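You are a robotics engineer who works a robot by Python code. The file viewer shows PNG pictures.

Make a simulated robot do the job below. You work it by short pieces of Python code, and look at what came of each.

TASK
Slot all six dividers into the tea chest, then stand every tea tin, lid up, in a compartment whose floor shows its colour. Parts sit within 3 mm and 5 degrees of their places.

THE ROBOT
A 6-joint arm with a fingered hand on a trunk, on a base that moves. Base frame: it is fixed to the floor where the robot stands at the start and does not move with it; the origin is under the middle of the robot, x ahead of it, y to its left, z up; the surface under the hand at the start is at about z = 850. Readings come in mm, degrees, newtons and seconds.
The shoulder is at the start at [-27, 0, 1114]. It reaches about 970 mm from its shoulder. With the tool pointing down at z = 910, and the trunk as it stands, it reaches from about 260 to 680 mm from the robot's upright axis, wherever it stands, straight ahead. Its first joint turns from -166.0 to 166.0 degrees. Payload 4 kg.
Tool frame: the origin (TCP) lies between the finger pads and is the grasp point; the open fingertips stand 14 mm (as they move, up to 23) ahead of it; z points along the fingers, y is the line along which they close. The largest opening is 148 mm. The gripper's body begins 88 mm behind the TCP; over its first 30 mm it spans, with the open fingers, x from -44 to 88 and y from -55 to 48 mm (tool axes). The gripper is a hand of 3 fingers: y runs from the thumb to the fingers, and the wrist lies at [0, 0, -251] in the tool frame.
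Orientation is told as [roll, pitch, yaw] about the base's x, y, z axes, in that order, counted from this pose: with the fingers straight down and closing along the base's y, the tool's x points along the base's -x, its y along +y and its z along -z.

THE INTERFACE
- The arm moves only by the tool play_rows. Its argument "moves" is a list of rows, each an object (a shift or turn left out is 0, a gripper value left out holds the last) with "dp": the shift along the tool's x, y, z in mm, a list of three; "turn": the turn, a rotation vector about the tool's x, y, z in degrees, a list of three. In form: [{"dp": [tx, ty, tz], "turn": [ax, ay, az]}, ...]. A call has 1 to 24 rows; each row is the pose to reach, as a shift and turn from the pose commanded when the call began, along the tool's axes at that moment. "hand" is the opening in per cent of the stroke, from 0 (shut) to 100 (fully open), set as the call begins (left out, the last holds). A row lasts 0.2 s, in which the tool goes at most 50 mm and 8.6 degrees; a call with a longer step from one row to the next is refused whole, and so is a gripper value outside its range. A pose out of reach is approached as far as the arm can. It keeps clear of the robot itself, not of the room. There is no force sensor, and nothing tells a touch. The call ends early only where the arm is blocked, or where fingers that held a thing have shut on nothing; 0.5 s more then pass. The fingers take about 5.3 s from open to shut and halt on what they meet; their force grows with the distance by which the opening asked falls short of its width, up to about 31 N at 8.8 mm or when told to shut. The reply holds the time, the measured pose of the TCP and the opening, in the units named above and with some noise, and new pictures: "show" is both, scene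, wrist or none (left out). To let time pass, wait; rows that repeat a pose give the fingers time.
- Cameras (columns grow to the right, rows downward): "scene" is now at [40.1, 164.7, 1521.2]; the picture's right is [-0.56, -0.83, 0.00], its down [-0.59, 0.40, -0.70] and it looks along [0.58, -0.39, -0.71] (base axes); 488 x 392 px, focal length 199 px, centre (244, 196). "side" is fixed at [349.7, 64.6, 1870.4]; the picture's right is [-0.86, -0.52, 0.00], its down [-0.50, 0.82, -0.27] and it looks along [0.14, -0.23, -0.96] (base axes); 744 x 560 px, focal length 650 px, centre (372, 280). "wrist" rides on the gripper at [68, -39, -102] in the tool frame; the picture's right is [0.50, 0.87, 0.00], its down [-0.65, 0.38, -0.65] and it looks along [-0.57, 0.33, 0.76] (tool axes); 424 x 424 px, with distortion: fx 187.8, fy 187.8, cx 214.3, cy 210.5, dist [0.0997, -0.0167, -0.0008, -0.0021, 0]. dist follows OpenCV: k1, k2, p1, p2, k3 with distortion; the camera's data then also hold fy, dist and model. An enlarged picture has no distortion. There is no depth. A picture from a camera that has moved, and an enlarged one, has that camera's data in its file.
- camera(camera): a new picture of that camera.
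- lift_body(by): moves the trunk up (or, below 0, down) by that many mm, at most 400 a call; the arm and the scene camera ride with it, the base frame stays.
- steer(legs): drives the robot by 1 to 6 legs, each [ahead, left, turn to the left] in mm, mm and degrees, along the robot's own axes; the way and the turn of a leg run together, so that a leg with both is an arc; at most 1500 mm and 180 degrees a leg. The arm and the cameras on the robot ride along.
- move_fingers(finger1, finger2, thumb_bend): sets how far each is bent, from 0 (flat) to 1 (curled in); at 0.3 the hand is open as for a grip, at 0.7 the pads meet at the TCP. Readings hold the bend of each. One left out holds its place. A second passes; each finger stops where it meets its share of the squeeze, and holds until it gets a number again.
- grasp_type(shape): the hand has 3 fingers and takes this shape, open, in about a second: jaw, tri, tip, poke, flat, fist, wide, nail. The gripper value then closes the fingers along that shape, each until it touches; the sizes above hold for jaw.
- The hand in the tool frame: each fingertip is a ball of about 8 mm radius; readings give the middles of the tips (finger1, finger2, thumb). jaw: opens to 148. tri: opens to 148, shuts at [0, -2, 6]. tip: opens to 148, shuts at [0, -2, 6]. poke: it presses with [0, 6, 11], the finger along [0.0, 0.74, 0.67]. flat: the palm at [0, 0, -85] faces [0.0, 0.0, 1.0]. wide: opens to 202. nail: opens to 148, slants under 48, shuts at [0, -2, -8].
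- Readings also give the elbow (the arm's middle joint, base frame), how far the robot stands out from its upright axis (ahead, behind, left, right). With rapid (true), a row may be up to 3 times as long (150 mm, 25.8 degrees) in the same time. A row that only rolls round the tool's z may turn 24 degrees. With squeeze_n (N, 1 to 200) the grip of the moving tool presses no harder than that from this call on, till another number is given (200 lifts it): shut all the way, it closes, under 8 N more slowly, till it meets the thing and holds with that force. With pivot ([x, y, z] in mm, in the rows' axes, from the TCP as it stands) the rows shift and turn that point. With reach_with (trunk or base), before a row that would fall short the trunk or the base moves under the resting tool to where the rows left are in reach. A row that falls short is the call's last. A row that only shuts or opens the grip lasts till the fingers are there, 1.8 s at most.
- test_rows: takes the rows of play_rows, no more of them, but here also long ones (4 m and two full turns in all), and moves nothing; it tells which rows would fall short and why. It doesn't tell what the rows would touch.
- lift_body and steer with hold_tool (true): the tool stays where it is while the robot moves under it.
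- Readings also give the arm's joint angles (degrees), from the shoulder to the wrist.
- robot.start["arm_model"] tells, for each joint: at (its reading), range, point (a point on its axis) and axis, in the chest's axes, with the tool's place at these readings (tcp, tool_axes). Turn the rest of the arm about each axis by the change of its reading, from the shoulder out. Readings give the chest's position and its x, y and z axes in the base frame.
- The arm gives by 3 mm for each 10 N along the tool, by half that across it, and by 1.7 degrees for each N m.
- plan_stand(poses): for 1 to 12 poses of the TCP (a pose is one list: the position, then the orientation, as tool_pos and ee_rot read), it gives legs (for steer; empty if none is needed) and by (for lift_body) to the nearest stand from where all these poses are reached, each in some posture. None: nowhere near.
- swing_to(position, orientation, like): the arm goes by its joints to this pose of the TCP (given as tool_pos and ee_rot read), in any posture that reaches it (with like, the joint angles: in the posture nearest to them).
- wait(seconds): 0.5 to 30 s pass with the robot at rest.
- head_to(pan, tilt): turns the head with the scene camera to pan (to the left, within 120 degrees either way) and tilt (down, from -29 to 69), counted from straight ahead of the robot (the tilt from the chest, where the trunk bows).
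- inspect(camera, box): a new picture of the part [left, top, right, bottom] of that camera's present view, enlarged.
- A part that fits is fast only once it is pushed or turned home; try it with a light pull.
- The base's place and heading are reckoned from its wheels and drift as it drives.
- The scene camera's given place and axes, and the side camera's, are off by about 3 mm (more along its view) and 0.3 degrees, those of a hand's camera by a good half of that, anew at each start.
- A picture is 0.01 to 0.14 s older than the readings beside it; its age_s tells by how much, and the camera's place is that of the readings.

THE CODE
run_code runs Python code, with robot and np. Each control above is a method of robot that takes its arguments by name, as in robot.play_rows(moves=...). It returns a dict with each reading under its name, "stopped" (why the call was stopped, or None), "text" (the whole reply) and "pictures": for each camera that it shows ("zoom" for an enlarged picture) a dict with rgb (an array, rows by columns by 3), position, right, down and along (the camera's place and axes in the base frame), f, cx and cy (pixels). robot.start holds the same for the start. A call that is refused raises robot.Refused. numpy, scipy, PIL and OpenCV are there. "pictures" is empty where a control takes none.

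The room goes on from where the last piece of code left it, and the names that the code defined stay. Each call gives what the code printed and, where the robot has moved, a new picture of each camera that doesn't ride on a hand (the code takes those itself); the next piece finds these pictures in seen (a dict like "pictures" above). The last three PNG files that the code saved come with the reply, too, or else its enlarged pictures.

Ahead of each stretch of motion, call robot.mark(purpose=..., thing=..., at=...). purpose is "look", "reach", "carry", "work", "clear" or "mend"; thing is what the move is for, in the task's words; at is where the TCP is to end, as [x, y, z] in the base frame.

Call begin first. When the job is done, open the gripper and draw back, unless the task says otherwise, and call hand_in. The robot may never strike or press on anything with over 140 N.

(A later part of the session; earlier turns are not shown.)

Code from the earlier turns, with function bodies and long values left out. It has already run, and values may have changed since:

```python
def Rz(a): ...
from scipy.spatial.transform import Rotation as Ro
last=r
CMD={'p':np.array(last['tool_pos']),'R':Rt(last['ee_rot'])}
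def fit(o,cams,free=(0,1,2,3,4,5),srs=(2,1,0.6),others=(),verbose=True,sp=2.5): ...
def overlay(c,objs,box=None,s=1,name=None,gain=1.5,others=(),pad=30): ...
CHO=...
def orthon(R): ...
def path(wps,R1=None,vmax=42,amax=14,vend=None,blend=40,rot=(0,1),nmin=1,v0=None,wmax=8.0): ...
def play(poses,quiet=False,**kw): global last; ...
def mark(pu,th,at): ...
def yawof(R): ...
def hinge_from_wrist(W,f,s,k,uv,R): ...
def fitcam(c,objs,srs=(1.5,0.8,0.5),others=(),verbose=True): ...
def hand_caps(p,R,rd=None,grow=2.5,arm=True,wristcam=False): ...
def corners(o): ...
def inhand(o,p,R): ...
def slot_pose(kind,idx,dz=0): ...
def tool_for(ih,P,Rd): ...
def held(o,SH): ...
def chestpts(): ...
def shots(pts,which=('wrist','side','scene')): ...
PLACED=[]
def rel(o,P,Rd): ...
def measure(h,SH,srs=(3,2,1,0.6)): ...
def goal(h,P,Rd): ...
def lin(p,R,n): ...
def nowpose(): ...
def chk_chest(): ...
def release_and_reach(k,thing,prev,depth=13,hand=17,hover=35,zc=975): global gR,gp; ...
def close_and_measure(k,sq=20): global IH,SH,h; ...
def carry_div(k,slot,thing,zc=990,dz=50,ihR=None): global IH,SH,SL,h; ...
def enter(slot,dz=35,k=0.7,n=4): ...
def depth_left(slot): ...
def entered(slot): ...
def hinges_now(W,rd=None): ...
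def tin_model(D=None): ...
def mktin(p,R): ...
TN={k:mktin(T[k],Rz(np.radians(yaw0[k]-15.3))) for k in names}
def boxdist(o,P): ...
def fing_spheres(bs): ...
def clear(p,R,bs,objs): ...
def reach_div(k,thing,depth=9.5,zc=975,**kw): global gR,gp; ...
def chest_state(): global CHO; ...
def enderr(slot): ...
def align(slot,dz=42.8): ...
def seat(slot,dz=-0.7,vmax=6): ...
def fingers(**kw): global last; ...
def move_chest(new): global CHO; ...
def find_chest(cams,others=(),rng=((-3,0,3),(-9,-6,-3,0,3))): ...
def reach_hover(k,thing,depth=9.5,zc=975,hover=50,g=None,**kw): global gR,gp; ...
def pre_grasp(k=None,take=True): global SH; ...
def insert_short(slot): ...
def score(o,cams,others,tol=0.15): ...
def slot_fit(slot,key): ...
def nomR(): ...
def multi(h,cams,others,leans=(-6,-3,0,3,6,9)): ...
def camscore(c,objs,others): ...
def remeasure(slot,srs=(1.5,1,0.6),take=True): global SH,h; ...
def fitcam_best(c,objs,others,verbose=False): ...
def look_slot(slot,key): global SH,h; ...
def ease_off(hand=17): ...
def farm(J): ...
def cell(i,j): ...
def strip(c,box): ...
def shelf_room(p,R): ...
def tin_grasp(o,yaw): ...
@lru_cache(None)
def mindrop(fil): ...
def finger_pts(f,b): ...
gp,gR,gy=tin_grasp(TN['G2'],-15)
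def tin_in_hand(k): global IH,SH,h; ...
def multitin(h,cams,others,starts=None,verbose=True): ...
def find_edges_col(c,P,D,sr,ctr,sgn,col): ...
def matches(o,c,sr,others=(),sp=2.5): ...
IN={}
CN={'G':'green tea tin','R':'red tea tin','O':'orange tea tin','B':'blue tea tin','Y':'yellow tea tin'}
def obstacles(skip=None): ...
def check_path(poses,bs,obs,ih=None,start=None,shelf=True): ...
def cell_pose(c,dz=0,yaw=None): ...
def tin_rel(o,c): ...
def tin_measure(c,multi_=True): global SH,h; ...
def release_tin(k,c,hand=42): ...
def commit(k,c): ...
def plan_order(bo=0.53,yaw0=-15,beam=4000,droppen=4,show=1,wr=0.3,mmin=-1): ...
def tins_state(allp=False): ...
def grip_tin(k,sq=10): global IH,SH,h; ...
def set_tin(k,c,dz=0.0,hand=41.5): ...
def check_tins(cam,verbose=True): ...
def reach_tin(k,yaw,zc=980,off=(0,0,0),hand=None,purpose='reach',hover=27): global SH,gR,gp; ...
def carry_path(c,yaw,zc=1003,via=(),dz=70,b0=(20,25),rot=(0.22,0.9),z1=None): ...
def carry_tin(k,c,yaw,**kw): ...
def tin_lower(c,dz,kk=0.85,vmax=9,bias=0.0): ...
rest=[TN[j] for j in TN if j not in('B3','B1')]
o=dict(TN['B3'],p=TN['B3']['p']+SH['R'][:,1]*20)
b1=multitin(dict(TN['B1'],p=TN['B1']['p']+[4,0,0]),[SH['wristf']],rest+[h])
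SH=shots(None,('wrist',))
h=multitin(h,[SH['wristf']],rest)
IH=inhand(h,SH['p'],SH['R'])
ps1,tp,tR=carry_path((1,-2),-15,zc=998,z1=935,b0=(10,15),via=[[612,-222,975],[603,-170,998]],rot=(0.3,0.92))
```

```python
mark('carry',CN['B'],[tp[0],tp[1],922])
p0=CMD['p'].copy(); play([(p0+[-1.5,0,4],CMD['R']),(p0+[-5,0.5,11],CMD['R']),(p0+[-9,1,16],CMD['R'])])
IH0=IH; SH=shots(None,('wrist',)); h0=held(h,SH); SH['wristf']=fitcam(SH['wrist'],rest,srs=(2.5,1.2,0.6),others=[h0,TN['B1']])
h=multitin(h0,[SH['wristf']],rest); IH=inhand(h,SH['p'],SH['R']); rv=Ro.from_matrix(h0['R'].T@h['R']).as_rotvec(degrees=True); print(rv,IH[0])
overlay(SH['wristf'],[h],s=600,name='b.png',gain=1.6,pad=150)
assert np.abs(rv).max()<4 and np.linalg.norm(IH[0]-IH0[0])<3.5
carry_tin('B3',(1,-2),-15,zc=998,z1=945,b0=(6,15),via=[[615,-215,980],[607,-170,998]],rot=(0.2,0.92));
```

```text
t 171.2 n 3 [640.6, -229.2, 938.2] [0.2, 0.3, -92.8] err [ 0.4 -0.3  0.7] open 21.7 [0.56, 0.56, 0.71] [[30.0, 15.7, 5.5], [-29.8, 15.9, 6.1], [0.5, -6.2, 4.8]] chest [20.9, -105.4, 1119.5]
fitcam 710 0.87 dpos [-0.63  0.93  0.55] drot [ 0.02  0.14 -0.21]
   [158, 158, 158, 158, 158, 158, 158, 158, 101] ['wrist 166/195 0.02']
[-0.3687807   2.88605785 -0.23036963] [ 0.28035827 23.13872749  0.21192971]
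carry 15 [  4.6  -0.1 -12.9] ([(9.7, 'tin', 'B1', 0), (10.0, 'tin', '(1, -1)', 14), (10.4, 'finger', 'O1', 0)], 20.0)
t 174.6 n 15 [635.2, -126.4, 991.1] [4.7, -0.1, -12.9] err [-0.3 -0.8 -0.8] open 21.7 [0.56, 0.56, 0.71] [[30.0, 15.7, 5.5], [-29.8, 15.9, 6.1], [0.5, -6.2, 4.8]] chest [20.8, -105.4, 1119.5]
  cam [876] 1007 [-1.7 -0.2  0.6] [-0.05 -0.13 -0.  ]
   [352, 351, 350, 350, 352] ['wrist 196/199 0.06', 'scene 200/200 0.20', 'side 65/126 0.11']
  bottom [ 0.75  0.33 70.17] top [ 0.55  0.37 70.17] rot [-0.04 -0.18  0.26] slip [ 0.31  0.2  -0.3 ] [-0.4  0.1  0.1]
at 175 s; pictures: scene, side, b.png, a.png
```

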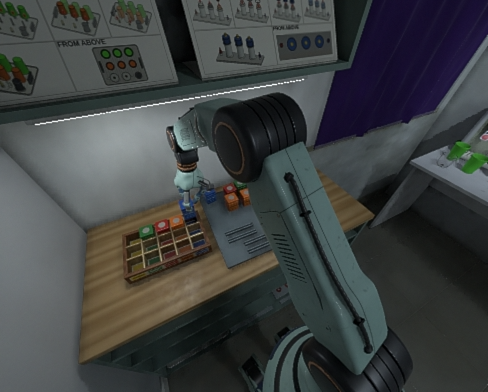

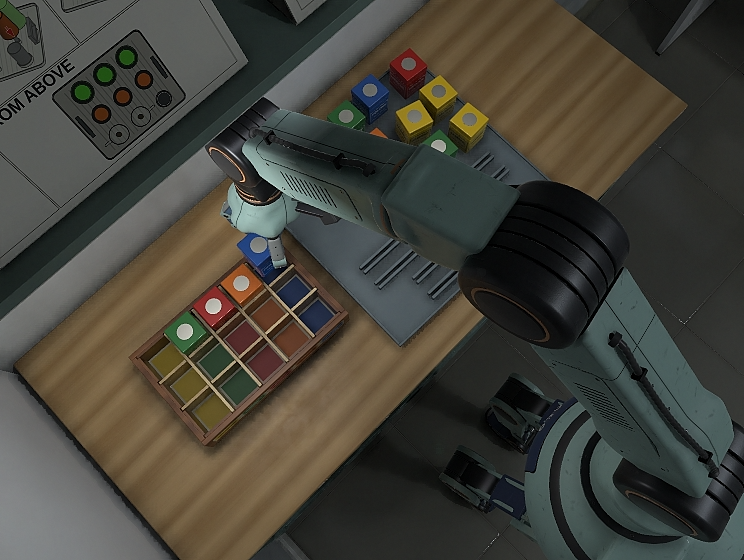

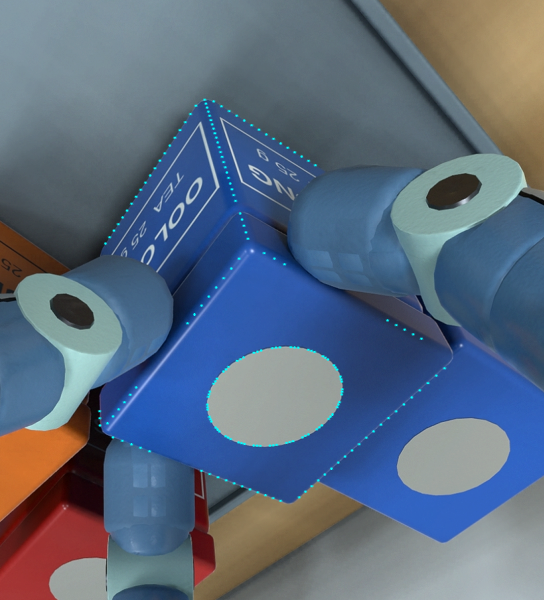

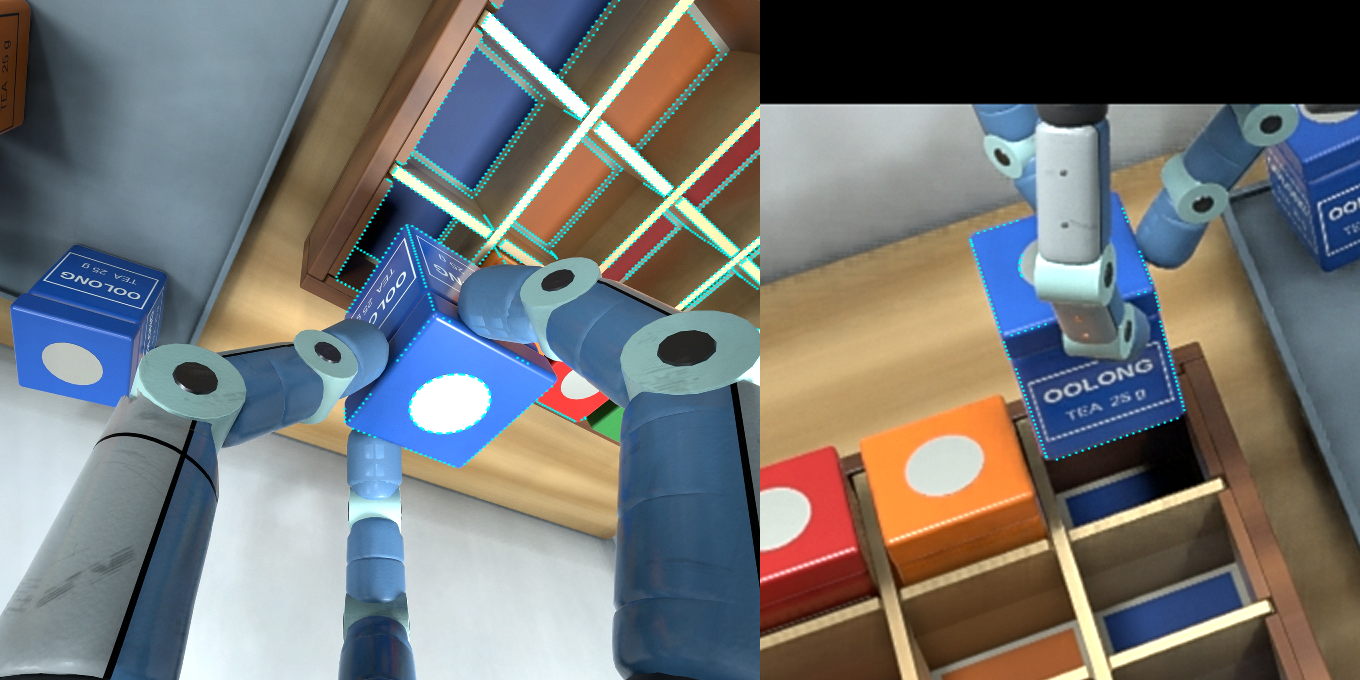

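```python
OPENB=(0.53,0.53,0.59); TIH=np.array([0,9.0,-0.8])
def release_tin(k,c,hand=None):
    b=hand or OPENB
    mark('clear',CN[k[0]],CMD['p']+[0,0,40]); fingers(finger1=b[0],finger2=b[1],thumb_bend=b[2])
    return tin_measure(c,False)
def set_tin(k,c,dz=0.0,hand=None):
    b,t,rv=tin_rel(h,c); assert np.abs(b[:2]).max()<7 and np.abs(rv).max()<7 and b[2]>43
    tin_lower(c,33); b,t,rv=tin_measure(c)
    assert b[2]<36.5 and np.abs(rv).max()<4 and np.abs(b[:2]).max()<3
    tin_lower(c,dz)
    b,t,rv=tin_measure(c); assert t[2]<dz+4
    b,t,rv=release_tin(k,c,hand); assert abs(t[2])<1.5; commit(k,c)
set_tin('B3',(1,-2))
```

```text
t 176.3 n 7 [636.4, -125.9, 953.9] [4.7, -0.1, -13.0] err [ 1.4 -0.2 -0.8] open 21.7 [0.56, 0.56, 0.71] [[30.0, 15.7, 5.5], [-29.8, 15.9, 6.1], [0.5, -6.2, 4.8]] chest [20.9, -105.4, 1119.5]
  cam [583] 662 [ 0.   0.  -0.3] [-0.03 -0.1  -0.06]
   [273, 273, 273, 273, 273] ['wrist 146/161 0.04', 'scene 161/164 0.21', 'side 74/126 0.04']
  bottom [ 0.67 -0.61 32.12] top [ 0.46 -0.1  32.11] rot [-0.47 -0.2   0.43] slip [-0.02  0.05  0.11] [-0.5  0.1  0.3]
t 177.6 n 5 [632.9, -125.7, 922.2] [4.8, 0.2, -13.3] err [-1.8 -0.1 -0.3] open 21.7 [0.56, 0.56, 0.71] [[30.0, 15.7, 5.5], [-29.8, 15.9, 6.1], [0.5, -6.2, 4.8]] chest [20.8, -105.4, 1119.5]
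  cam [398] 491 [-0.3 -0.2 -0.4] [-0.04 -0.1  -0.03]
   [227, 227, 227, 227, 227] ['wrist 136/136 0.03', 'scene 85/102 0.19', 'side 51/61 0.06']
  bottom [-1.46  0.64 -0.06] top [-1.33  0.53 -0.06] rot [ 0.1   0.12 -0.21] slip [-0.05 -0.04 -0.01] [ 0.5 -0.1 -0.3]
t 178.9 [633.0, -125.8, 922.7] open 39.4 [0.53, 0.53, 0.62] [[34.1, 20.3, 6.1], [-35.0, 18.5, 5.5], [0.1, -22.9, 5.3]] None
  cam [416] 507 [-0.1 -0.2 -0.2] [-0.1  -0.07 -0.04]
   [247] ['wrist 161/167 0.03', 'scene 112/113 0.44', 'side 52/61 0.05']
  bottom [-1.5   0.39  0.03] top [-1.28  0.65  0.02] rot [-0.24  0.2  -0.04] slip [-0.01  0.15 -0.58] [-0.2  0.2  0.2]
at 179 s; pictures: scene, side, a.png
```

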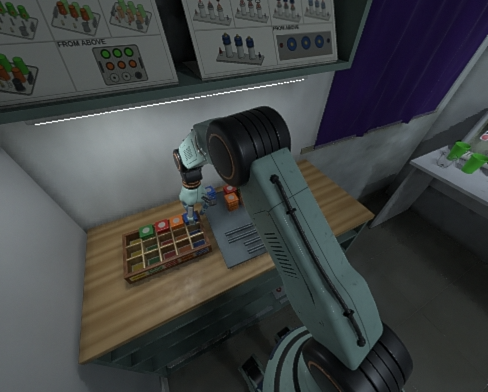

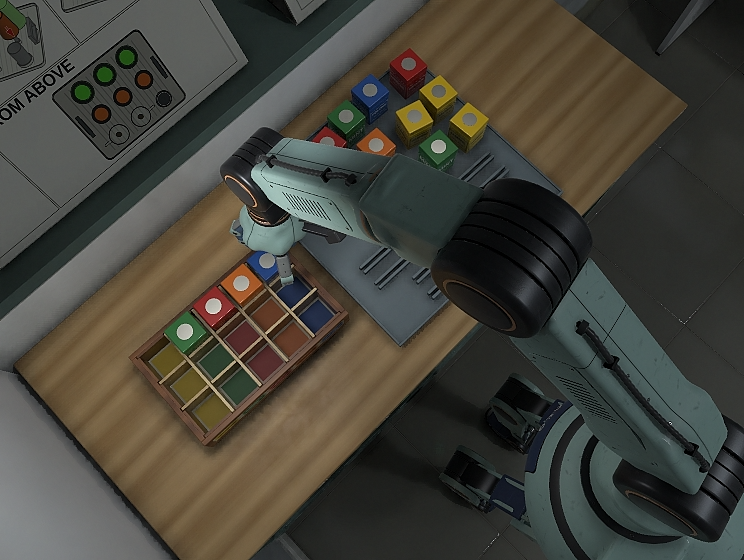

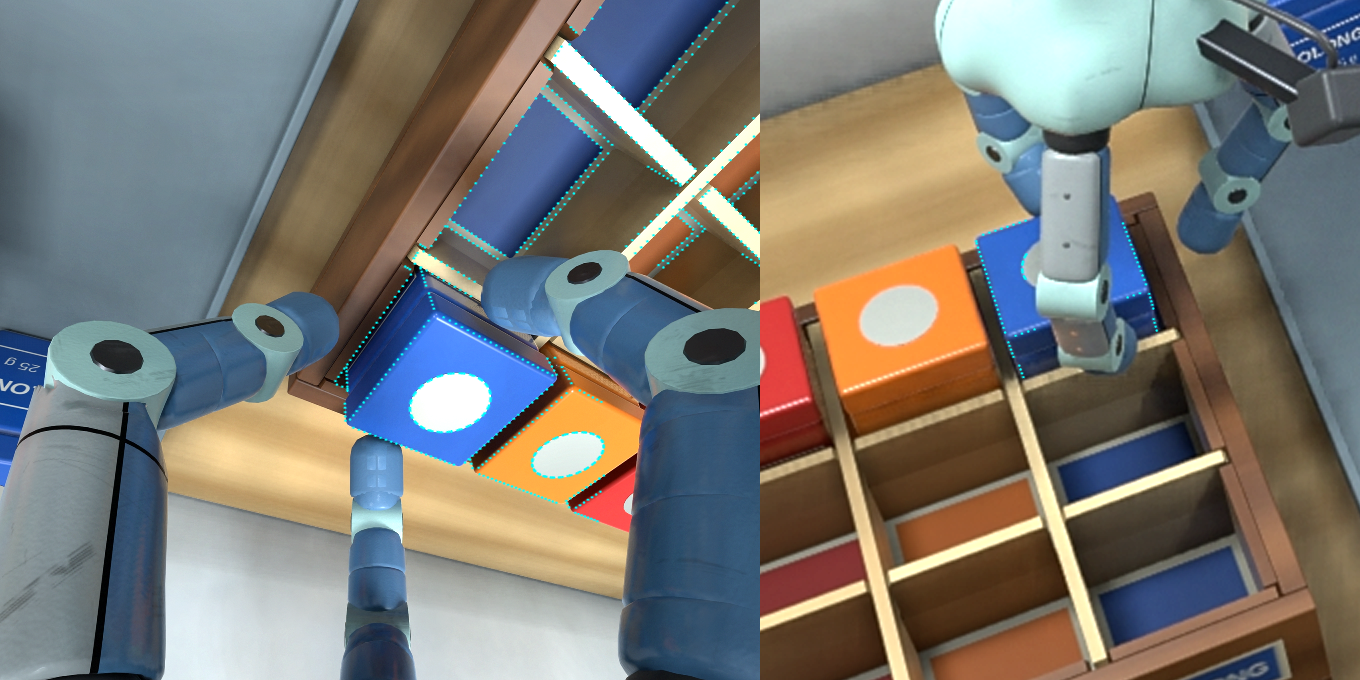

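```python
def reach_tin(k,yaw,zc=980,off=(0,0,0),purpose='reach',hover=27,**kw):
    global gp,gR,SH
    gp,gR,gy=tin_grasp(TN[k],yaw); gp=gp+gR@np.array(off,float); p0=CMD['p'].copy(); bias=np.array([0.3,-0.8,0.0]); g2=gp-bias
    ps1=path([[p0[0],p0[1],zc],[g2[0],g2[1],zc],g2+[0,0,hover]],gR,blend=[(26,45),(40,18)],rot=(min(0.3,36/(np.linalg.norm(p0-g2)+80)),0.93),vmax=36,amax=8)
    chk=check_path(ps1,last['bend'],obstacles()); print('reach',k,len(ps1),chk)
    assert chk[0][0][0]>-2 and chk[1]>12 and len(ps1)<=24
    mark(purpose,CN[k[0]],gp); play(ps1,**kw)
    s=tins_state(); check_tins(s['side'])
    SH=shots(None,('wrist',)); objs=list(TN.values())
    Wf=fitcam(SH['wrist'],objs+[CHO]+PLACED,srs=(3,2,1.2,0.6),others=list(IN.values()),verbose=False) if len(objs)>5 else SH['wrist']
    D=orthon(Wf['R'].T@SH['wrist']['R']); pt=Wf['pos']+D@(SH['p']-SH['wrist']['pos'])
    o=fit(TN[k],[Wf],free=(0,1,2,5),others=[q for q in objs if q is not TN[k]],srs=(4,3,2,1,0.7),verbose=False); d=o['p']-TN[k]['p']
    err=pt-CMD['p']-d; cl=clear(gp,gR,last['bend'],TN); print('hand err',err.round(1),'tin',d.round(1),round(yawof(o['R'])-yawof(TN[k]['R']),1),o['info'],cl)
    overlay(Wf,[o],box=[350,250,2250,1950],s=0.35,name='b.png',gain=1.8)
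    assert np.abs(err).max()<4 and score(o,[Wf],[])>60 and last['fingertips'][2][1]<-26 and cl[0][0]>-0.5
    e=err-bias; e=e-np.clip(0.6*e,-1,1)
    play(path([gp-bias-e],gR,vmax=8,amax=4))
def grip_tin(k,b=(0.62,0.62,0.642)):
    global SH,h,IH
    fingers(finger1=b[0],finger2=b[1],thumb_bend=b[2])
    SH=shots(None,('wrist',)); rest=[TN[j] for j in TN if j!=k]
    h=multitin(TN[k],[SH['wrist']],rest); IH=inhand(h,SH['p'],SH['R']); rv=Ro.from_matrix(TN[k]['R'].T@h['R']).as_rotvec(degrees=True)
    print('in hand',IH[0].round(1),'moved',(h['p']-TN[k]['p']).round(1),rv.round(1))
    overlay(SH['wrist'],[h],box=[350,250,2250,1950],s=0.35,name='b.png',gain=1.8)
    ft=np.array(last['fingertips']); assert 54<ft[0,0]-ft[1,0]<61 and np.linalg.norm(h['p']-TN[k]['p'])<7 and np.abs(rv).max()<7 and score(h,[SH['wrist']],rest)>80
reach_tin('O1',-105,zc=975,off=(0.8,0,0),squeeze_n=14); grip_tin('O1')
```

```text
reach O1 16 ([(1.9, 'finger', '(1, -2)', 0), (9.3, 'finger', 'chest', 0), (10.7, 'finger', 'd0', 0)], 31.0)
t 182.5 n 16 [607.8, -284.6, 947.9] [0.2, 0.2, -103.3] err [-0.7 -1.8 -0. ] open 44.3 [0.53, 0.53, 0.59] [[34.1, 20.3, 6.1], [-35.0, 18.5, 5.5], [-0.4, -27.7, 5.8]] chest [20.7, -105.4, 1119.5]
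chest moved [-0.01 -0.01  0.  ] -0.0 ['side 697/697 0.05']
tins moved: []
hand err [ 0.1 -2.4 -0.3] tin [-0.5  1.   1.4] 0.0 ['wrist 222/240 0.08'] [(0.5, 'O2', 'f2'), (2.3, 'O1', 'f2'), (11.2, 'R1', 'f2')]
t 183.8 n 5 [607.8, -282.5, 920.1] [0.2, 0.0, -103.1] err [-0.8 -0.3 -0.9] open 44.3 [0.53, 0.53, 0.59] [[34.1, 20.3, 6.1], [-35.0, 18.5, 5.5], [-0.4, -27.7, 5.8]] chest [20.9, -105.4, 1119.5]
t 185.1 [607.9, -281.8, 921.1] open 30.3 [0.56, 0.56, 0.63] [[29.1, 15.5, 7.9], [-29.1, 16.5, 8.0], [-0.1, -19.4, 5.0]] None
   [155, 155, 155, 155, 155, 155, 155, 155, 78] ['wrist 168/203 0.02']
in hand [-0.3 10.2 -0.3] moved [ 0.5  1.3 -0.2] [0.3 1.3 0.1]
at 185 s; pictures: scene, side, b.png
```

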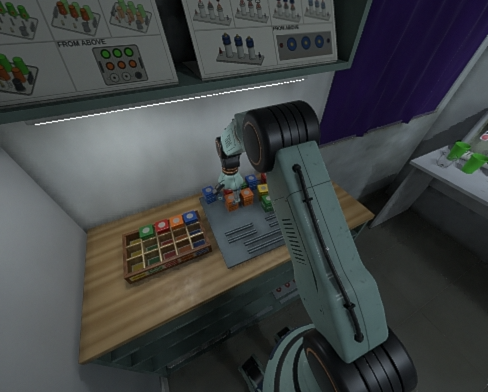

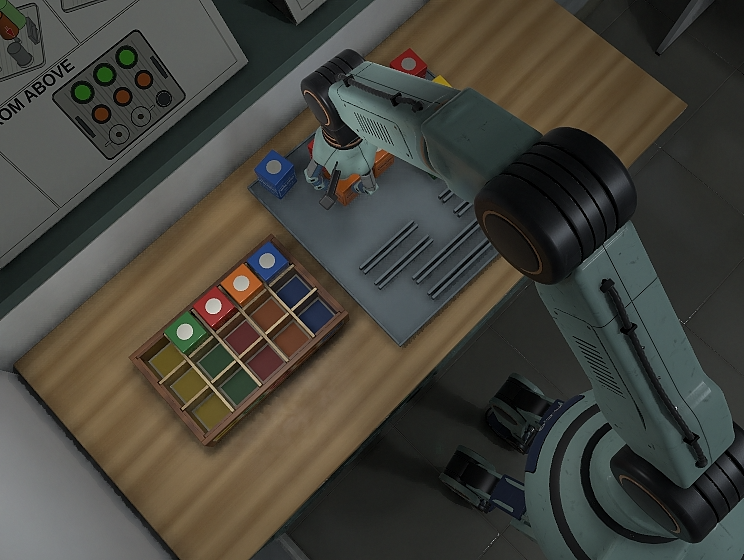

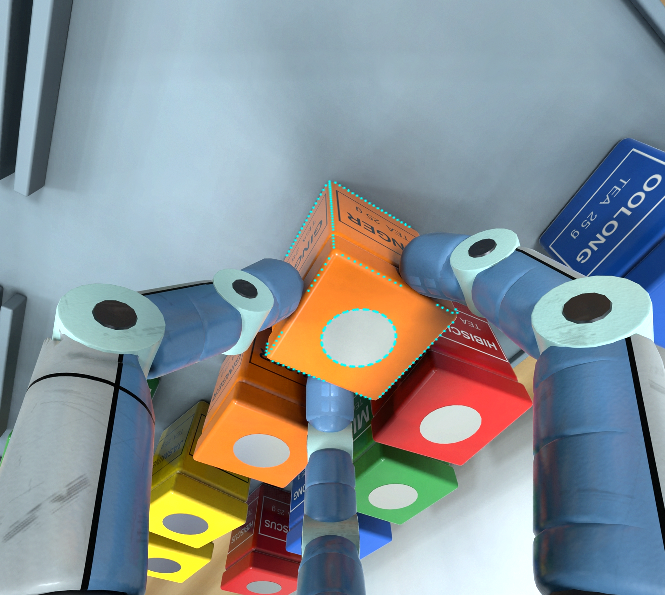

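```python
carry_tin('O1',(0,-1),-105,zc=1002,z1=945,b0=(14,20),via=[[572,-235,1000]]); set_tin('O1',(0,-1))
```

```text
carry 13 [   1.7   -0.2 -105. ] ([(5.4, 'finger', 'O2', 0), (6.1, 'tin', 'R1', 0), (9.7, 'tin', '(1, -1)', 12)], 33.0)
t 188.0 n 13 [593.5, -37.0, 994.0] [1.7, 0.0, -104.9] err [ 0.3 -1.9  1. ] open 29.5 [0.56, 0.55, 0.64] [[29.1, 17.6, 7.3], [-29.1, 16.5, 8.0], [-0.2, -17.0, 4.7]] chest [20.8, -105.4, 1119.5]
  cam [979] 1159 [-1.2 -0.2  0.4] [-0.01  0.09 -0.13]
   [245, 243, 245, 245, 245] ['wrist 167/198 0.05', 'scene 162/170 0.24', 'side 2/2 0.01']
  bottom [ 0.47 -2.   70.99] top [ 2.8  -2.19 70.95] rot [ 0.18  2.15 -0.12] slip [ 2.12 -0.8  -0.42] [ 0.6  2.1 -0.1]
t 189.8 n 7 [593.3, -35.3, 955.0] [3.4, -0.2, -104.9] err [ 1.5 -1.9  0.3] open 29.5 [0.56, 0.55, 0.64] [[29.1, 17.6, 7.3], [-30.0, 16.6, 6.8], [-0.2, -17.0, 4.7]] chest [20.9, -105.4, 1119.5]
  cam [896] 1064 [-0.   0.1  0.1] [-0.07 -0.06 -0.12]
   [171, 178, 176, 166, 178] ['wrist 148/168 0.04', 'scene 113/119 0.22']
  bottom [ 0.9   0.38 32.42] top [ 0.79  0.22 32.42] rot [ 0.15 -0.1  -0.95] slip [-0.03  0.06  0.14] [-0.1 -0.7 -0.8]
t 191.0 n 5 [591.9, -34.7, 921.3] [3.2, -0.2, -104.4] err [ 0.7 -1.2 -1. ] open 29.5 [0.56, 0.55, 0.64] [[29.1, 17.6, 7.3], [-30.0, 16.6, 6.8], [-0.2, -17.0, 4.7]] chest [20.8, -105.4, 1119.5]
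  cam [754] 907 [-0.3 -1.5  0.1] [ 0.05  0.14 -0.03]
   [126, 127, 127, 127, 127] ['wrist 100/139 0.01', 'scene 52/64 0.21']
  bottom [ 0.01 -0.28 -0.08] top [ 0.07 -0.22 -0.08] rot [-0.06  0.05 -0.1 ] slip [ 0.02 -0.19  0.09] [-0.2  0.1  0.4]
t 192.1 [591.5, -35.4, 921.1] open 43.1 [0.53, 0.53, 0.59] [[34.2, 19.7, 5.5], [-34.0, 20.3, 5.8], [0.0, -27.6, 5.5]] None
  cam [802] 957 [0.2 0.7 1.4] [ 0.01  0.05 -0.15]
   [138] ['wrist 127/167 0.04', 'scene 53/64 0.22']
  bottom [-0.17 -0.31 -0.11] top [ 0.13 -0.28 -0.11] rot [-0.03  0.28  0.01] slip [-0.   -0.09  1.05] [0.1 0.2 0.1]
at 192 s; pictures: scene, side, a.png
```

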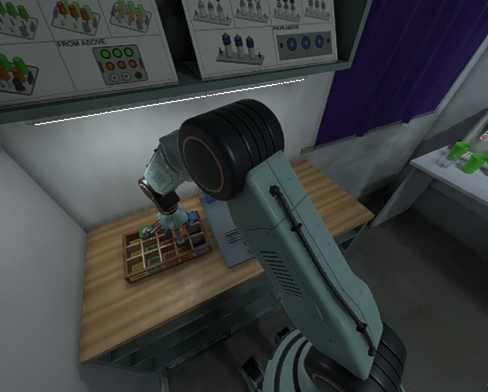

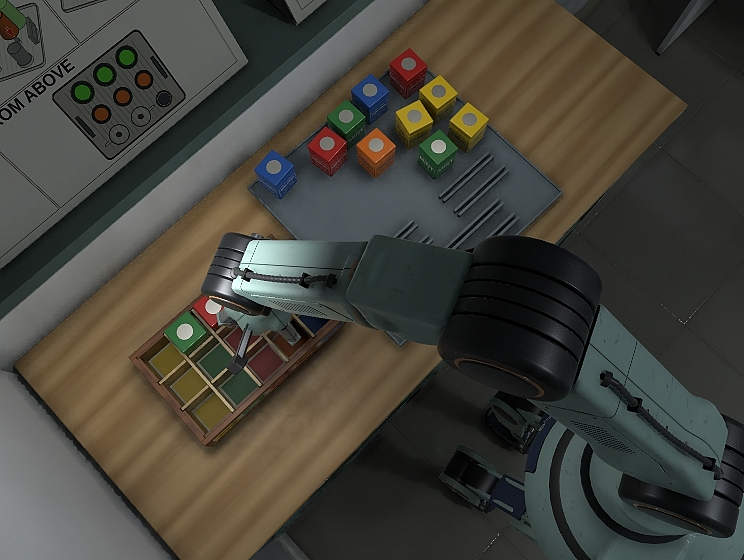

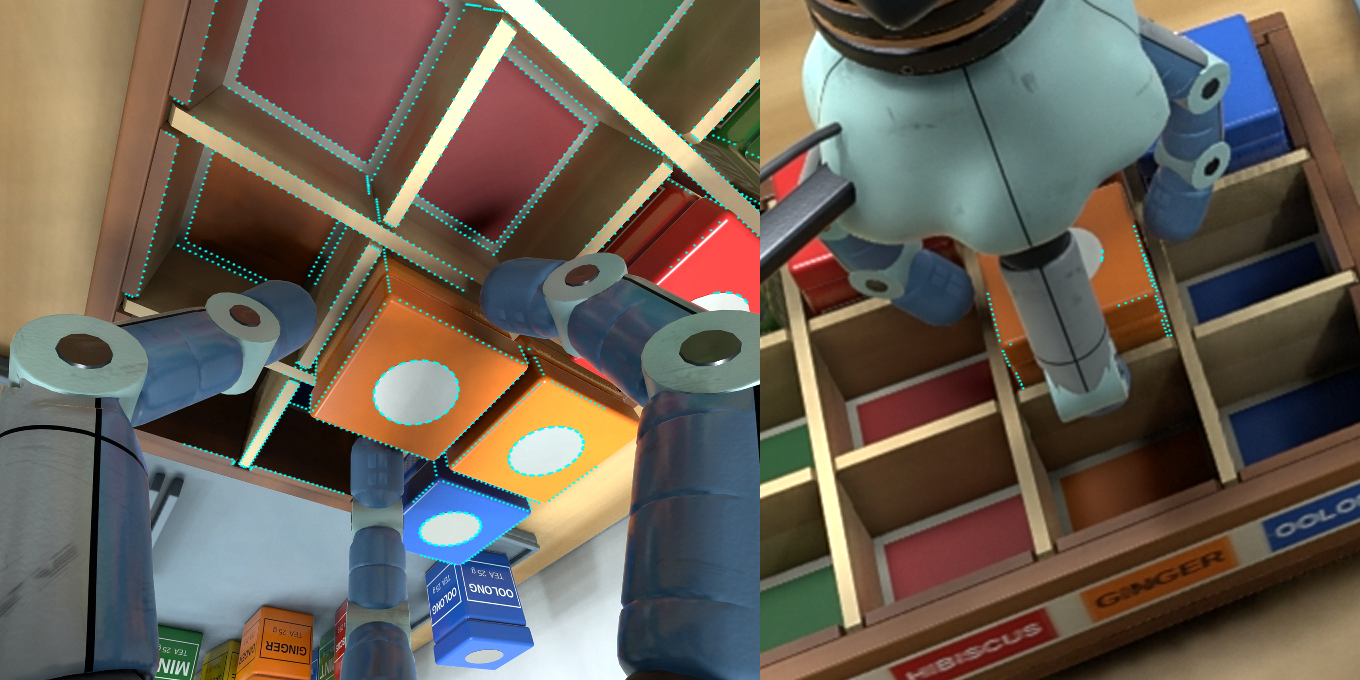

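```python
reach_tin('O2',-105,zc=978); grip_tin('O2',(0.62,0.62,0.638))
carry_tin('O2',(-1,-1),-105,zc=1002,z1=945,b0=(14,20),via=[[552,-290,1000]]); set_tin('O2',(-1,-1))
```

```text
reach O2 15 ([(1.2, 'finger', '(0, -1)', 0), (9.7, 'finger', '(1, -2)', 0), (10.4, 'finger', 'd5', 0)], 31.0)
t 195.4 n 15 [589.1, -349.5, 948.3] [-0.1, 0.1, -105.7] err [-0.5  2.1  0.4] open 43.5 [0.53, 0.53, 0.59] [[34.2, 19.7, 5.5], [-34.0, 20.3, 5.8], [0.0, -27.6, 5.5]] chest [20.9, -105.4, 1119.5]
chest moved [-0.01 -0.02  0.  ] -0.0 ['side 652/652 0.05']
tins moved: [((1, -1), [0.2, 0.1, -0.0], np.float64(1.0), ['side 184/191 0.07']), ((0, -1), [0.0, 0.1, -0.0], np.float64(2.2), ['side 173/206 0.09'])]
hand err [-1.5  0.3 -0.6] tin [-0.4  0.8  1. ] 0.1 ['wrist 238/239 0.07'] [(3.1, 'O2', 'f1'), (10.6, 'R1', 'f1'), (11.0, 'Y1', 'f2')]
t 196.7 n 5 [589.9, -353.0, 920.2] [-0.1, 0.1, -105.7] err [-0.4 -1.  -0.9] open 43.5 [0.53, 0.53, 0.59] [[34.2, 19.7, 5.5], [-34.0, 20.3, 5.8], [0.0, -27.6, 5.5]] chest [20.8, -105.3, 1119.5]
t 198.0 [591.0, -352.0, 921.1] open 31.9 [0.56, 0.56, 0.64] [[28.8, 15.8, 8.6], [-28.5, 15.9, 8.8], [0.3, -20.7, 7.0]] None
   [192, 192, 192, 192, 192, 192, 192, 192, 192] ['wrist 200/200 0.02']
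in hand [ 0.1  8.3 -0.3] moved [0.1 0.9 1. ] [0.3 0.5 0.5]
carry 16 [   0.5   -0.3 -105.8] ([(10.9, 'tin', '(0, -1)', 15), (13.1, 'finger', 'R1', 0), (14.7, 'finger', 'Y1', 0)], 36.0)
t 201.4 n 16 [542.8, -22.0, 991.7] [0.2, -0.2, -105.8] err [-1.   0.1 -1.5] open 31.5 [0.56, 0.56, 0.64] [[28.8, 15.8, 8.6], [-28.5, 15.9, 8.8], [-0.4, -20.3, 6.4]] chest [20.9, -105.4, 1119.5]
  cam [843] 1050 [ 1.5 -0.5  1.1] [-0.03  0.05 -0.02]
   [243, 243, 243, 243, 243] ['wrist 146/202 0.03', 'scene 148/155 0.13']
  bottom [-1.45 -0.37 68.89] top [-0.13 -0.87 68.87] rot [0.46 1.22 0.38] slip [ 0.72 -0.55 -0.56] [0.6 0.7 0.3]
t 203.2 n 7 [545.6, -21.4, 955.6] [1.2, -0.5, -106.2] err [ 1.7  0.1 -1.6] open 31.5 [0.56, 0.56, 0.64] [[28.8, 15.8, 8.6], [-28.5, 15.9, 8.8], [-0.4, -20.3, 6.4]] chest [20.9, -105.4, 1119.5]
  cam [794] 950 [-1.3 -0.6  0.7] [-0.    0.1  -0.08]
   [181, 184, 183, 182, 181] ['wrist 157/198 0.04', 'scene 110/116 0.33']
  bottom [ 0.83 -0.06 34.31] top [ 1.83 -0.09 34.3 ] rot [ 0.03  0.92 -0.04] slip [-0.07  0.25  0.32] [0.2 0.7 0.2]
t 204.7 n 6 [542.8, -21.1, 923.1] [2.1, -0.7, -105.7] err [0.1 0.  0.4] open 31.5 [0.56, 0.56, 0.64] [[28.8, 15.8, 8.6], [-28.5, 15.9, 8.8], [-0.4, -20.3, 6.4]] chest [20.8, -105.4, 1119.5]
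  cam [622] 744 [ 0.7 -0.4  1.3] [-0.07  0.14 -0.08]
   [135, 135, 135, 135, 135] ['wrist 104/143 0.02', 'scene 52/61 0.18']
  bottom [ 0.22 -0.27  1.08] top [-0.03 -0.21  1.08] rot [-0.06 -0.23 -0.03] slip [ 0.02 -0.04 -0.05] [-0.1 -0.3 -0.5]
t 205.9 [543.0, -21.1, 923.6] open 43.7 [0.53, 0.53, 0.59] [[34.6, 18.7, 6.7], [-33.2, 20.1, 6.0], [1.0, -27.9, 5.7]] None
  cam [654] 757 [ 0.8 -0.5  1.4] [-0.06  0.14 -0.07]
   [126] ['wrist 112/170 0.01', 'scene 48/51 0.23']
  bottom [ 0.84 -0.44  0.2 ] top [ 1.08 -0.56  0.2 ] rot [0.11 0.22 0.1 ] slip [ 0.7  -0.6  -1.41] [0.3 0.5 0.1]
at 206 s; pictures: scene, side, b.png, a.png
```

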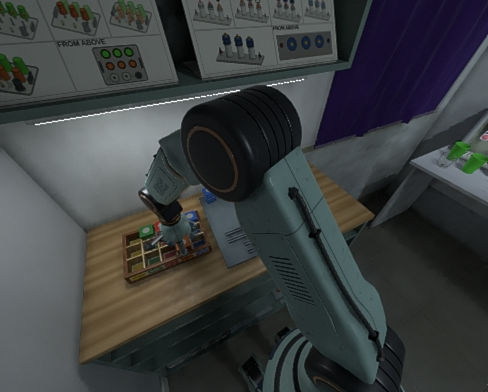

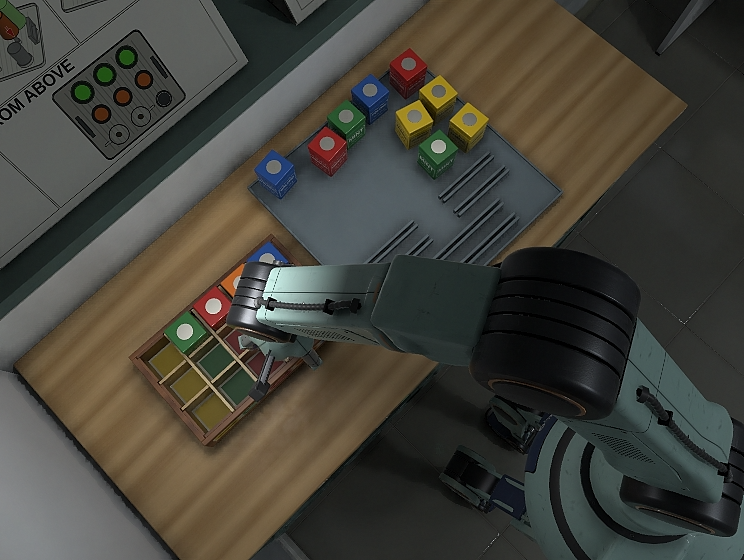

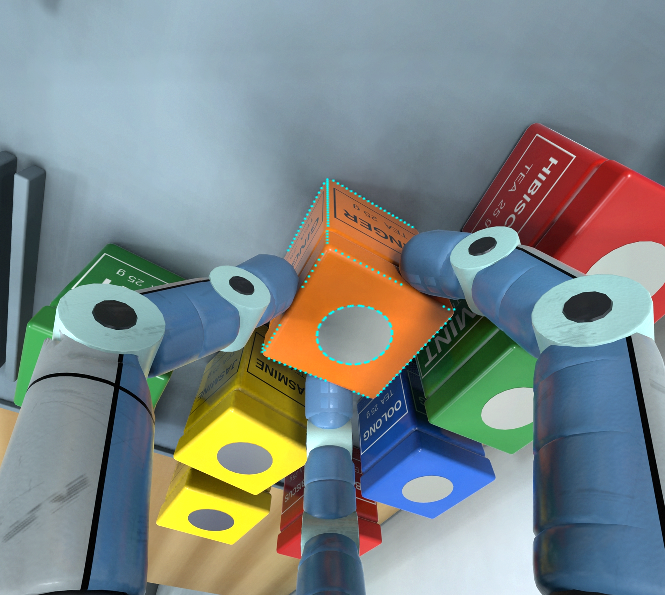

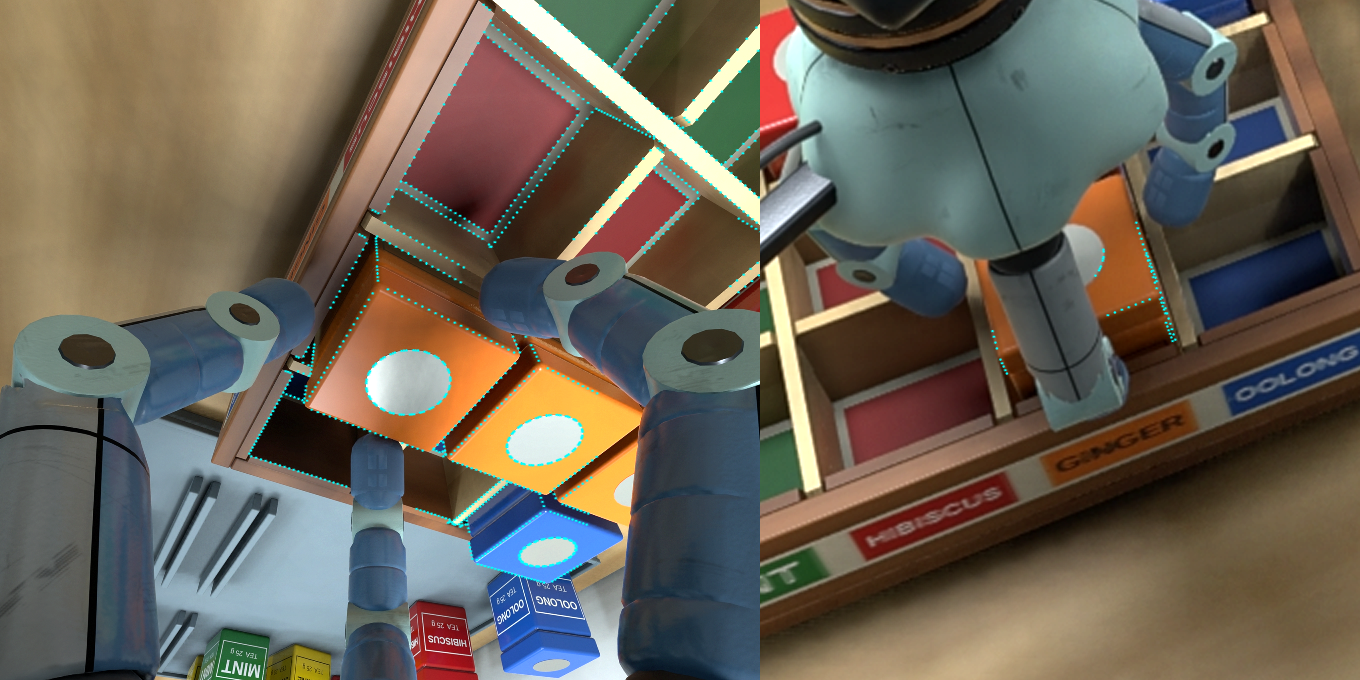

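```python
s=tins_state(); TN['B1']=fit(TN['B1'],[s['side']],free=(0,1,5),srs=(3,1.5,0.7))
reach_tin('B1',-105,zc=978); grip_tin('B1',(0.62,0.62,0.638))
carry_tin('B1',(-1,-2),-15,zc=1004,z1=945,b0=(14,20),via=[[600,-205,985]],rot=(0.25,0.92)); set_tin('B1',(-1,-2))
```

```text
chest moved [-0.02 -0.06  0.  ] -0.01 ['side 295/295 0.05']
[ 717.4  -237.63  921.7 ] [ 0.    0.   -6.57] ['side 295/298 0.08']
reach B1 14 ([(2.2, 'finger', '(-1, -1)', 0), (7.6, 'finger', 'chest', 0), (10.0, 'finger', 'd4', 0)], 22.0)
t 209.1 n 14 [710.2, -236.9, 949.6] [0.1, 0.2, -96.7] err [ 2.  -1.1  1.7] open 43.7 [0.53, 0.53, 0.6] [[34.6, 18.7, 6.7], [-33.2, 20.1, 6.0], [1.0, -27.9, 5.7]] chest [20.8, -105.4, 1119.5]
chest moved [-0.01 -0.02  0.  ] -0.0 ['side 604/605 0.05']
tins moved: [((0, -1), [0.0, 0.1, -0.0], np.float64(2.1), ['side 174/204 0.08']), ((-1, -1), [0.0, -0.0, -0.0], np.float64(1.9), ['side 156/222 0.05'])]
hand err [ 0.9 -1.3  1.7] tin [-0.1  0.  -0. ] 0.1 ['wrist 215/235 0.08'] [(3.1, 'B1', 'f1'), (29.7, 'R1', 'f2'), (71.8, 'G1', 'f2')]
t 210.5 n 5 [708.5, -235.8, 920.5] [0.1, 0.2, -96.7] err [ 0.6 -0.2  0.3] open 43.7 [0.53, 0.53, 0.6] [[34.6, 18.7, 6.7], [-33.2, 20.1, 6.0], [1.0, -27.9, 5.7]] chest [20.8, -105.4, 1119.5]
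t 211.7 [709.5, -236.5, 921.8] open 31.8 [0.56, 0.56, 0.63] [[29.1, 16.1, 7.9], [-28.4, 15.7, 7.3], [-0.5, -21.2, 5.8]] None
   [186, 186, 186, 186, 186, 186, 126, 186, 108] ['wrist 198/199 0.03']
in hand [-0.1  8.4  0.3] moved [-0.5 -0.4 -1.8] [0.3 0.5 0.3]
carry 17 [  0.6  -0.1 -15.4] ([(10.3, 'tin', '(-1, -1)', 16), (12.7, 'tin', '(0, -1)', 16), (15.4, 'tin', '(1, -2)', 12)], 29.0)
t 215.6 n 17 [535.8, -83.8, 992.3] [0.7, 0.1, -15.5] err [ 0.2 -0.3 -1.5] open 31.3 [0.56, 0.56, 0.62] [[29.1, 16.1, 7.9], [-28.4, 15.7, 7.3], [0.4, -21.4, 5.3]] chest [20.9, -105.4, 1119.5]
  cam [682] 863 [-0.2 -0.2  1.7] [ 0.02 -0.02 -0.09]
   [248, 249, 248, 248, 248] ['wrist 153/202 0.04', 'scene 161/161 0.22', 'side 8/21 0.13']
  bottom [-0.98 -2.53 69.08] top [-0.32 -0.93 69.06] rot [-1.47  0.61  0.1 ] slip [ 0.06  0.22 -0.14] [-1.4  0.8  0.1]
t 217.3 n 7 [535.9, -83.6, 957.1] [1.6, -0.8, -15.3] err [ 0.  -0.7 -0.5] open 31.3 [0.56, 0.56, 0.62] [[29.1, 16.1, 7.9], [-28.4, 15.7, 7.3], [0.4, -21.4, 5.3]] chest [21.0, -105.4, 1119.5]
  cam [661] 836 [-0.8 -0.5  1.1] [-0.08  0.11 -0.12]
   [200, 200, 198, 195, 195] ['wrist 147/150 0.06', 'scene 114/114 0.22']
  bottom [-0.95 -0.9  34.45] top [-0.54 -0.34 34.44] rot [-0.51  0.39  0.64] slip [-0.1  -0.04  0.09] [0.1 0.5 0.6]
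t 218.8 n 6 [536.0, -82.4, 924.5] [2.2, -0.8, -15.9] err [-0.1  0.4  1.4] open 31.2 [0.56, 0.56, 0.62] [[28.9, 15.8, 7.1], [-28.4, 15.7, 7.3], [0.4, -21.4, 5.3]] chest [20.9, -105.3, 1119.5]
  cam [628] 791 [0.1 0.3 1. ] [-0.01  0.05 -0.09]
   [159, 159, 159, 159, 159] ['wrist 133/138 0.03', 'scene 58/64 0.22']
  bottom [-0.45  0.41  0.8 ] top [0.16 0.76 0.8 ] rot [-0.32  0.56 -0.04] slip [0.08 0.11 0.24] [-0.1  0.4 -0.2]
t 219.8 [535.9, -82.5, 924.7] open 44.0 [0.53, 0.53, 0.58] [[34.0, 19.8, 6.1], [-34.4, 19.8, 5.8], [0.5, -27.9, 6.1]] None
  cam [683] 861 [0.  0.2 1.1] [ 0.    0.06 -0.08]
   [171] ['wrist 145/168 0.03', 'scene 60/74 0.27']
  bottom [-0.4   0.92  0.55] top [0.14 1.15 0.54] rot [-0.21  0.5  -0.24] slip [ 0.22  0.54 -0.55] [ 0.1 -0.  -0.2]
at 220 s; pictures: scene, side, b.png, a.png
```

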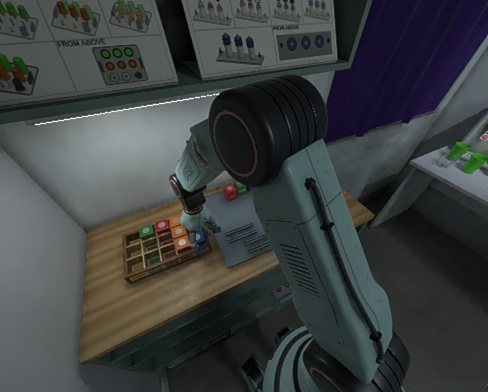

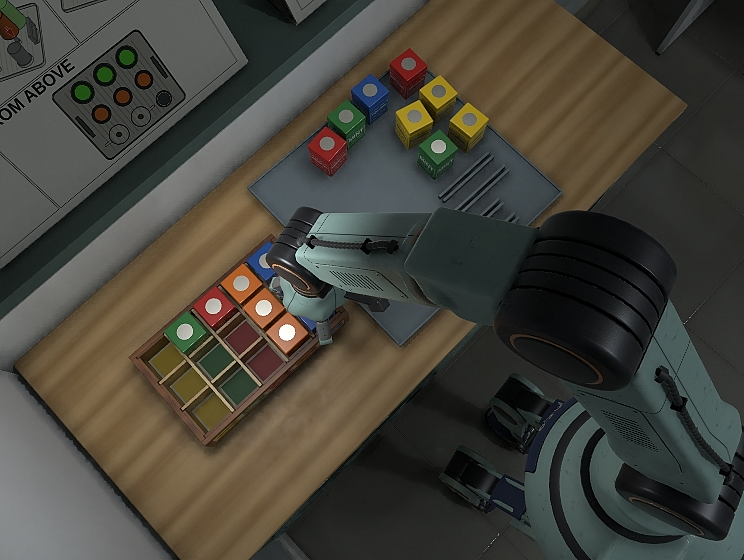

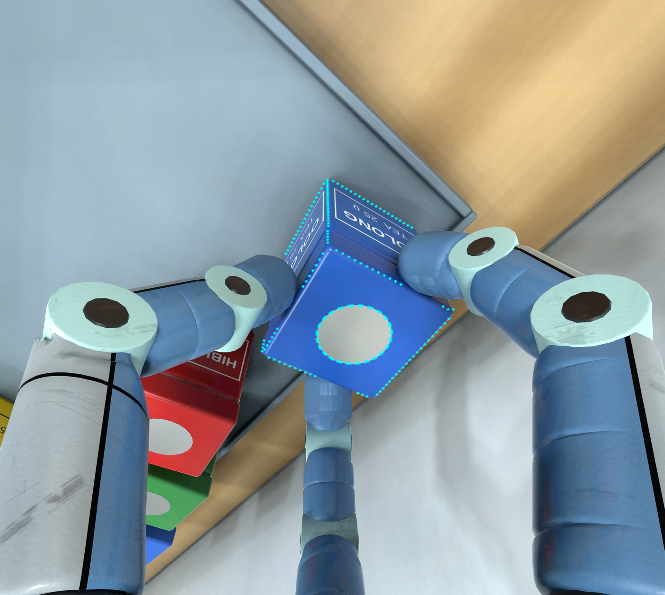

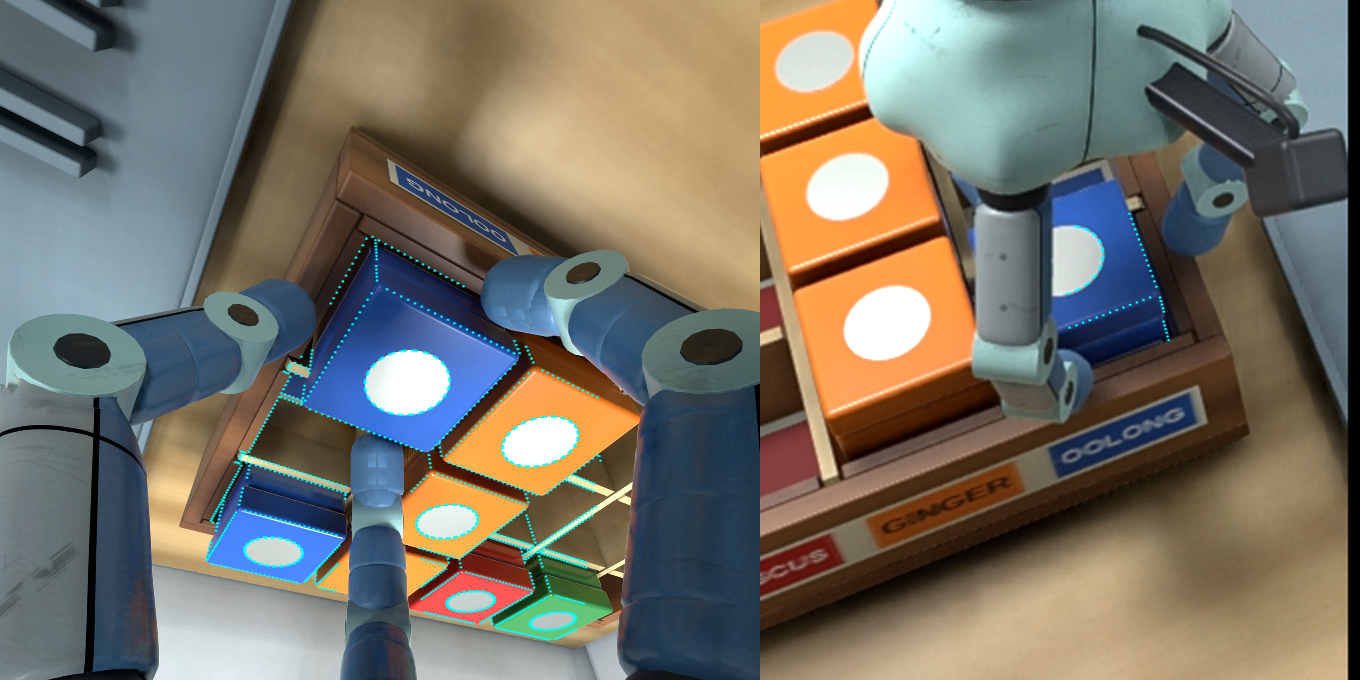

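```python
_clear=clear
def clear(p,R,bs,objs): return _clear(p,R,list(OPENB) if list(bs)==[0.531]*3 else bs,objs)
YAWS=(-15,-105,-195)
ORDER=plan_order(bo=0.531,beam=12000,mmin=-0.5,show=3,wr=0.5)
for k_ in TN: print(k_,[(y,clear(*tin_grasp(TN[k_],y)[:2],OPENB,{j:TN[j] for j in TN if j!=k_})[0]) for y in(-15,-105,-195)])
```

```text
21.5
   ('Y3', -15, 1.3, (-1, 2), -15, 52.2)
   ('G3', -105, 20.5, (0, 1), -105, 7.0)
   ('R1', -195, 15.6, (-1, 0), -195, 7.0)
   ('Y1', -195, 8.6, (1, 2), -195, 7.0)
   ('G1', -195, 17.9, (-1, 1), -105, -12.4)
   ('Y2', -105, 26.7, (0, 2), -105, -14.4)
   ('R2', -105, 7.8, (0, 0), -105, -14.4)
   ('B2', -105, 99, (0, -2), -105, -14.4)
21.8
   ('Y3', -15, 1.3, (-1, 2), -15, 52.2)
   ('G3', -105, 20.5, (0, 1), -105, 7.0)
   ('R1', -195, 15.6, (-1, 0), -195, 7.0)
   ('Y1', -195, 8.6, (1, 2), -195, 7.0)
   ('G1', -195, 17.9, (-1, 1), -105, -12.4)
   ('Y2', -105, 26.7, (0, 2), -105, -14.4)
   ('R2', -105, 7.8, (0, 0), -105, -14.4)
   ('B2', -105, 99, (0, -2), -15, -12.4)
21.8
   ('Y3', -15, 1.3, (-1, 2), -15, 52.2)
   ('G3', -105, 20.5, (0, 1), -105, 7.0)
   ('R1', -195, 15.6, (-1, 0), -195, 7.0)
   ('Y1', -195, 8.6, (1, 2), -195, 7.0)
   ('G1', -195, 17.9, (-1, 1), -105, -12.4)
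   ('Y2', -105, 26.7, (0, 2), -105, -14.4)
   ('R2', -105, 7.8, (0, 0), -105, -14.4)
   ('B2', -195, 99, (0, -2), -195, -14.4)
R1 [(-15, (-12.4, 'G1', 'th')), (-105, (-10.2, 'G1', 'f2')), (-195, (15.6, 'G1', 'f1'))]
G1 [(-15, (-9.6, 'B2', 'th')), (-105, (-8.3, 'B2', 'f2')), (-195, (-12.0, 'R1', 'th'))]
B2 [(-15, (7.2, 'R2', 'th')), (-105, (-8.0, 'G1', 'f1')), (-195, (-9.4, 'G1', 'th'))]
R2 [(-15, (-1.1, 'Y2', 'f1')), (-105, (-1.8, 'Y2', 'th')), (-195, (-0.6, 'Y2', 'f2'))]
Y1 [(-15, (-9.5, 'Y2', 'th')), (-105, (-9.6, 'Y2', 'f2')), (-195, (-6.1, 'G3', 'f2'))]
Y2 [(-15, (-0.9, 'R2', 'f2')), (-105, (-6.6, 'Y1', 'f1')), (-195, (-11.5, 'Y1', 'th'))]
G3 [(-15, (-1.7, 'Y1', 'f2')), (-105, (-1.9, 'Y3', 'f2')), (-195, (-5.8, 'Y1', 'f1'))]
Y3 [(-15, (1.3, 'Y2', 'f2')), (-105, (-1.9, 'G3', 'f1')), (-195, (-2.1, 'Y2', 'f1'))]
at 220 s; pictures: none, as the robot has not moved
```

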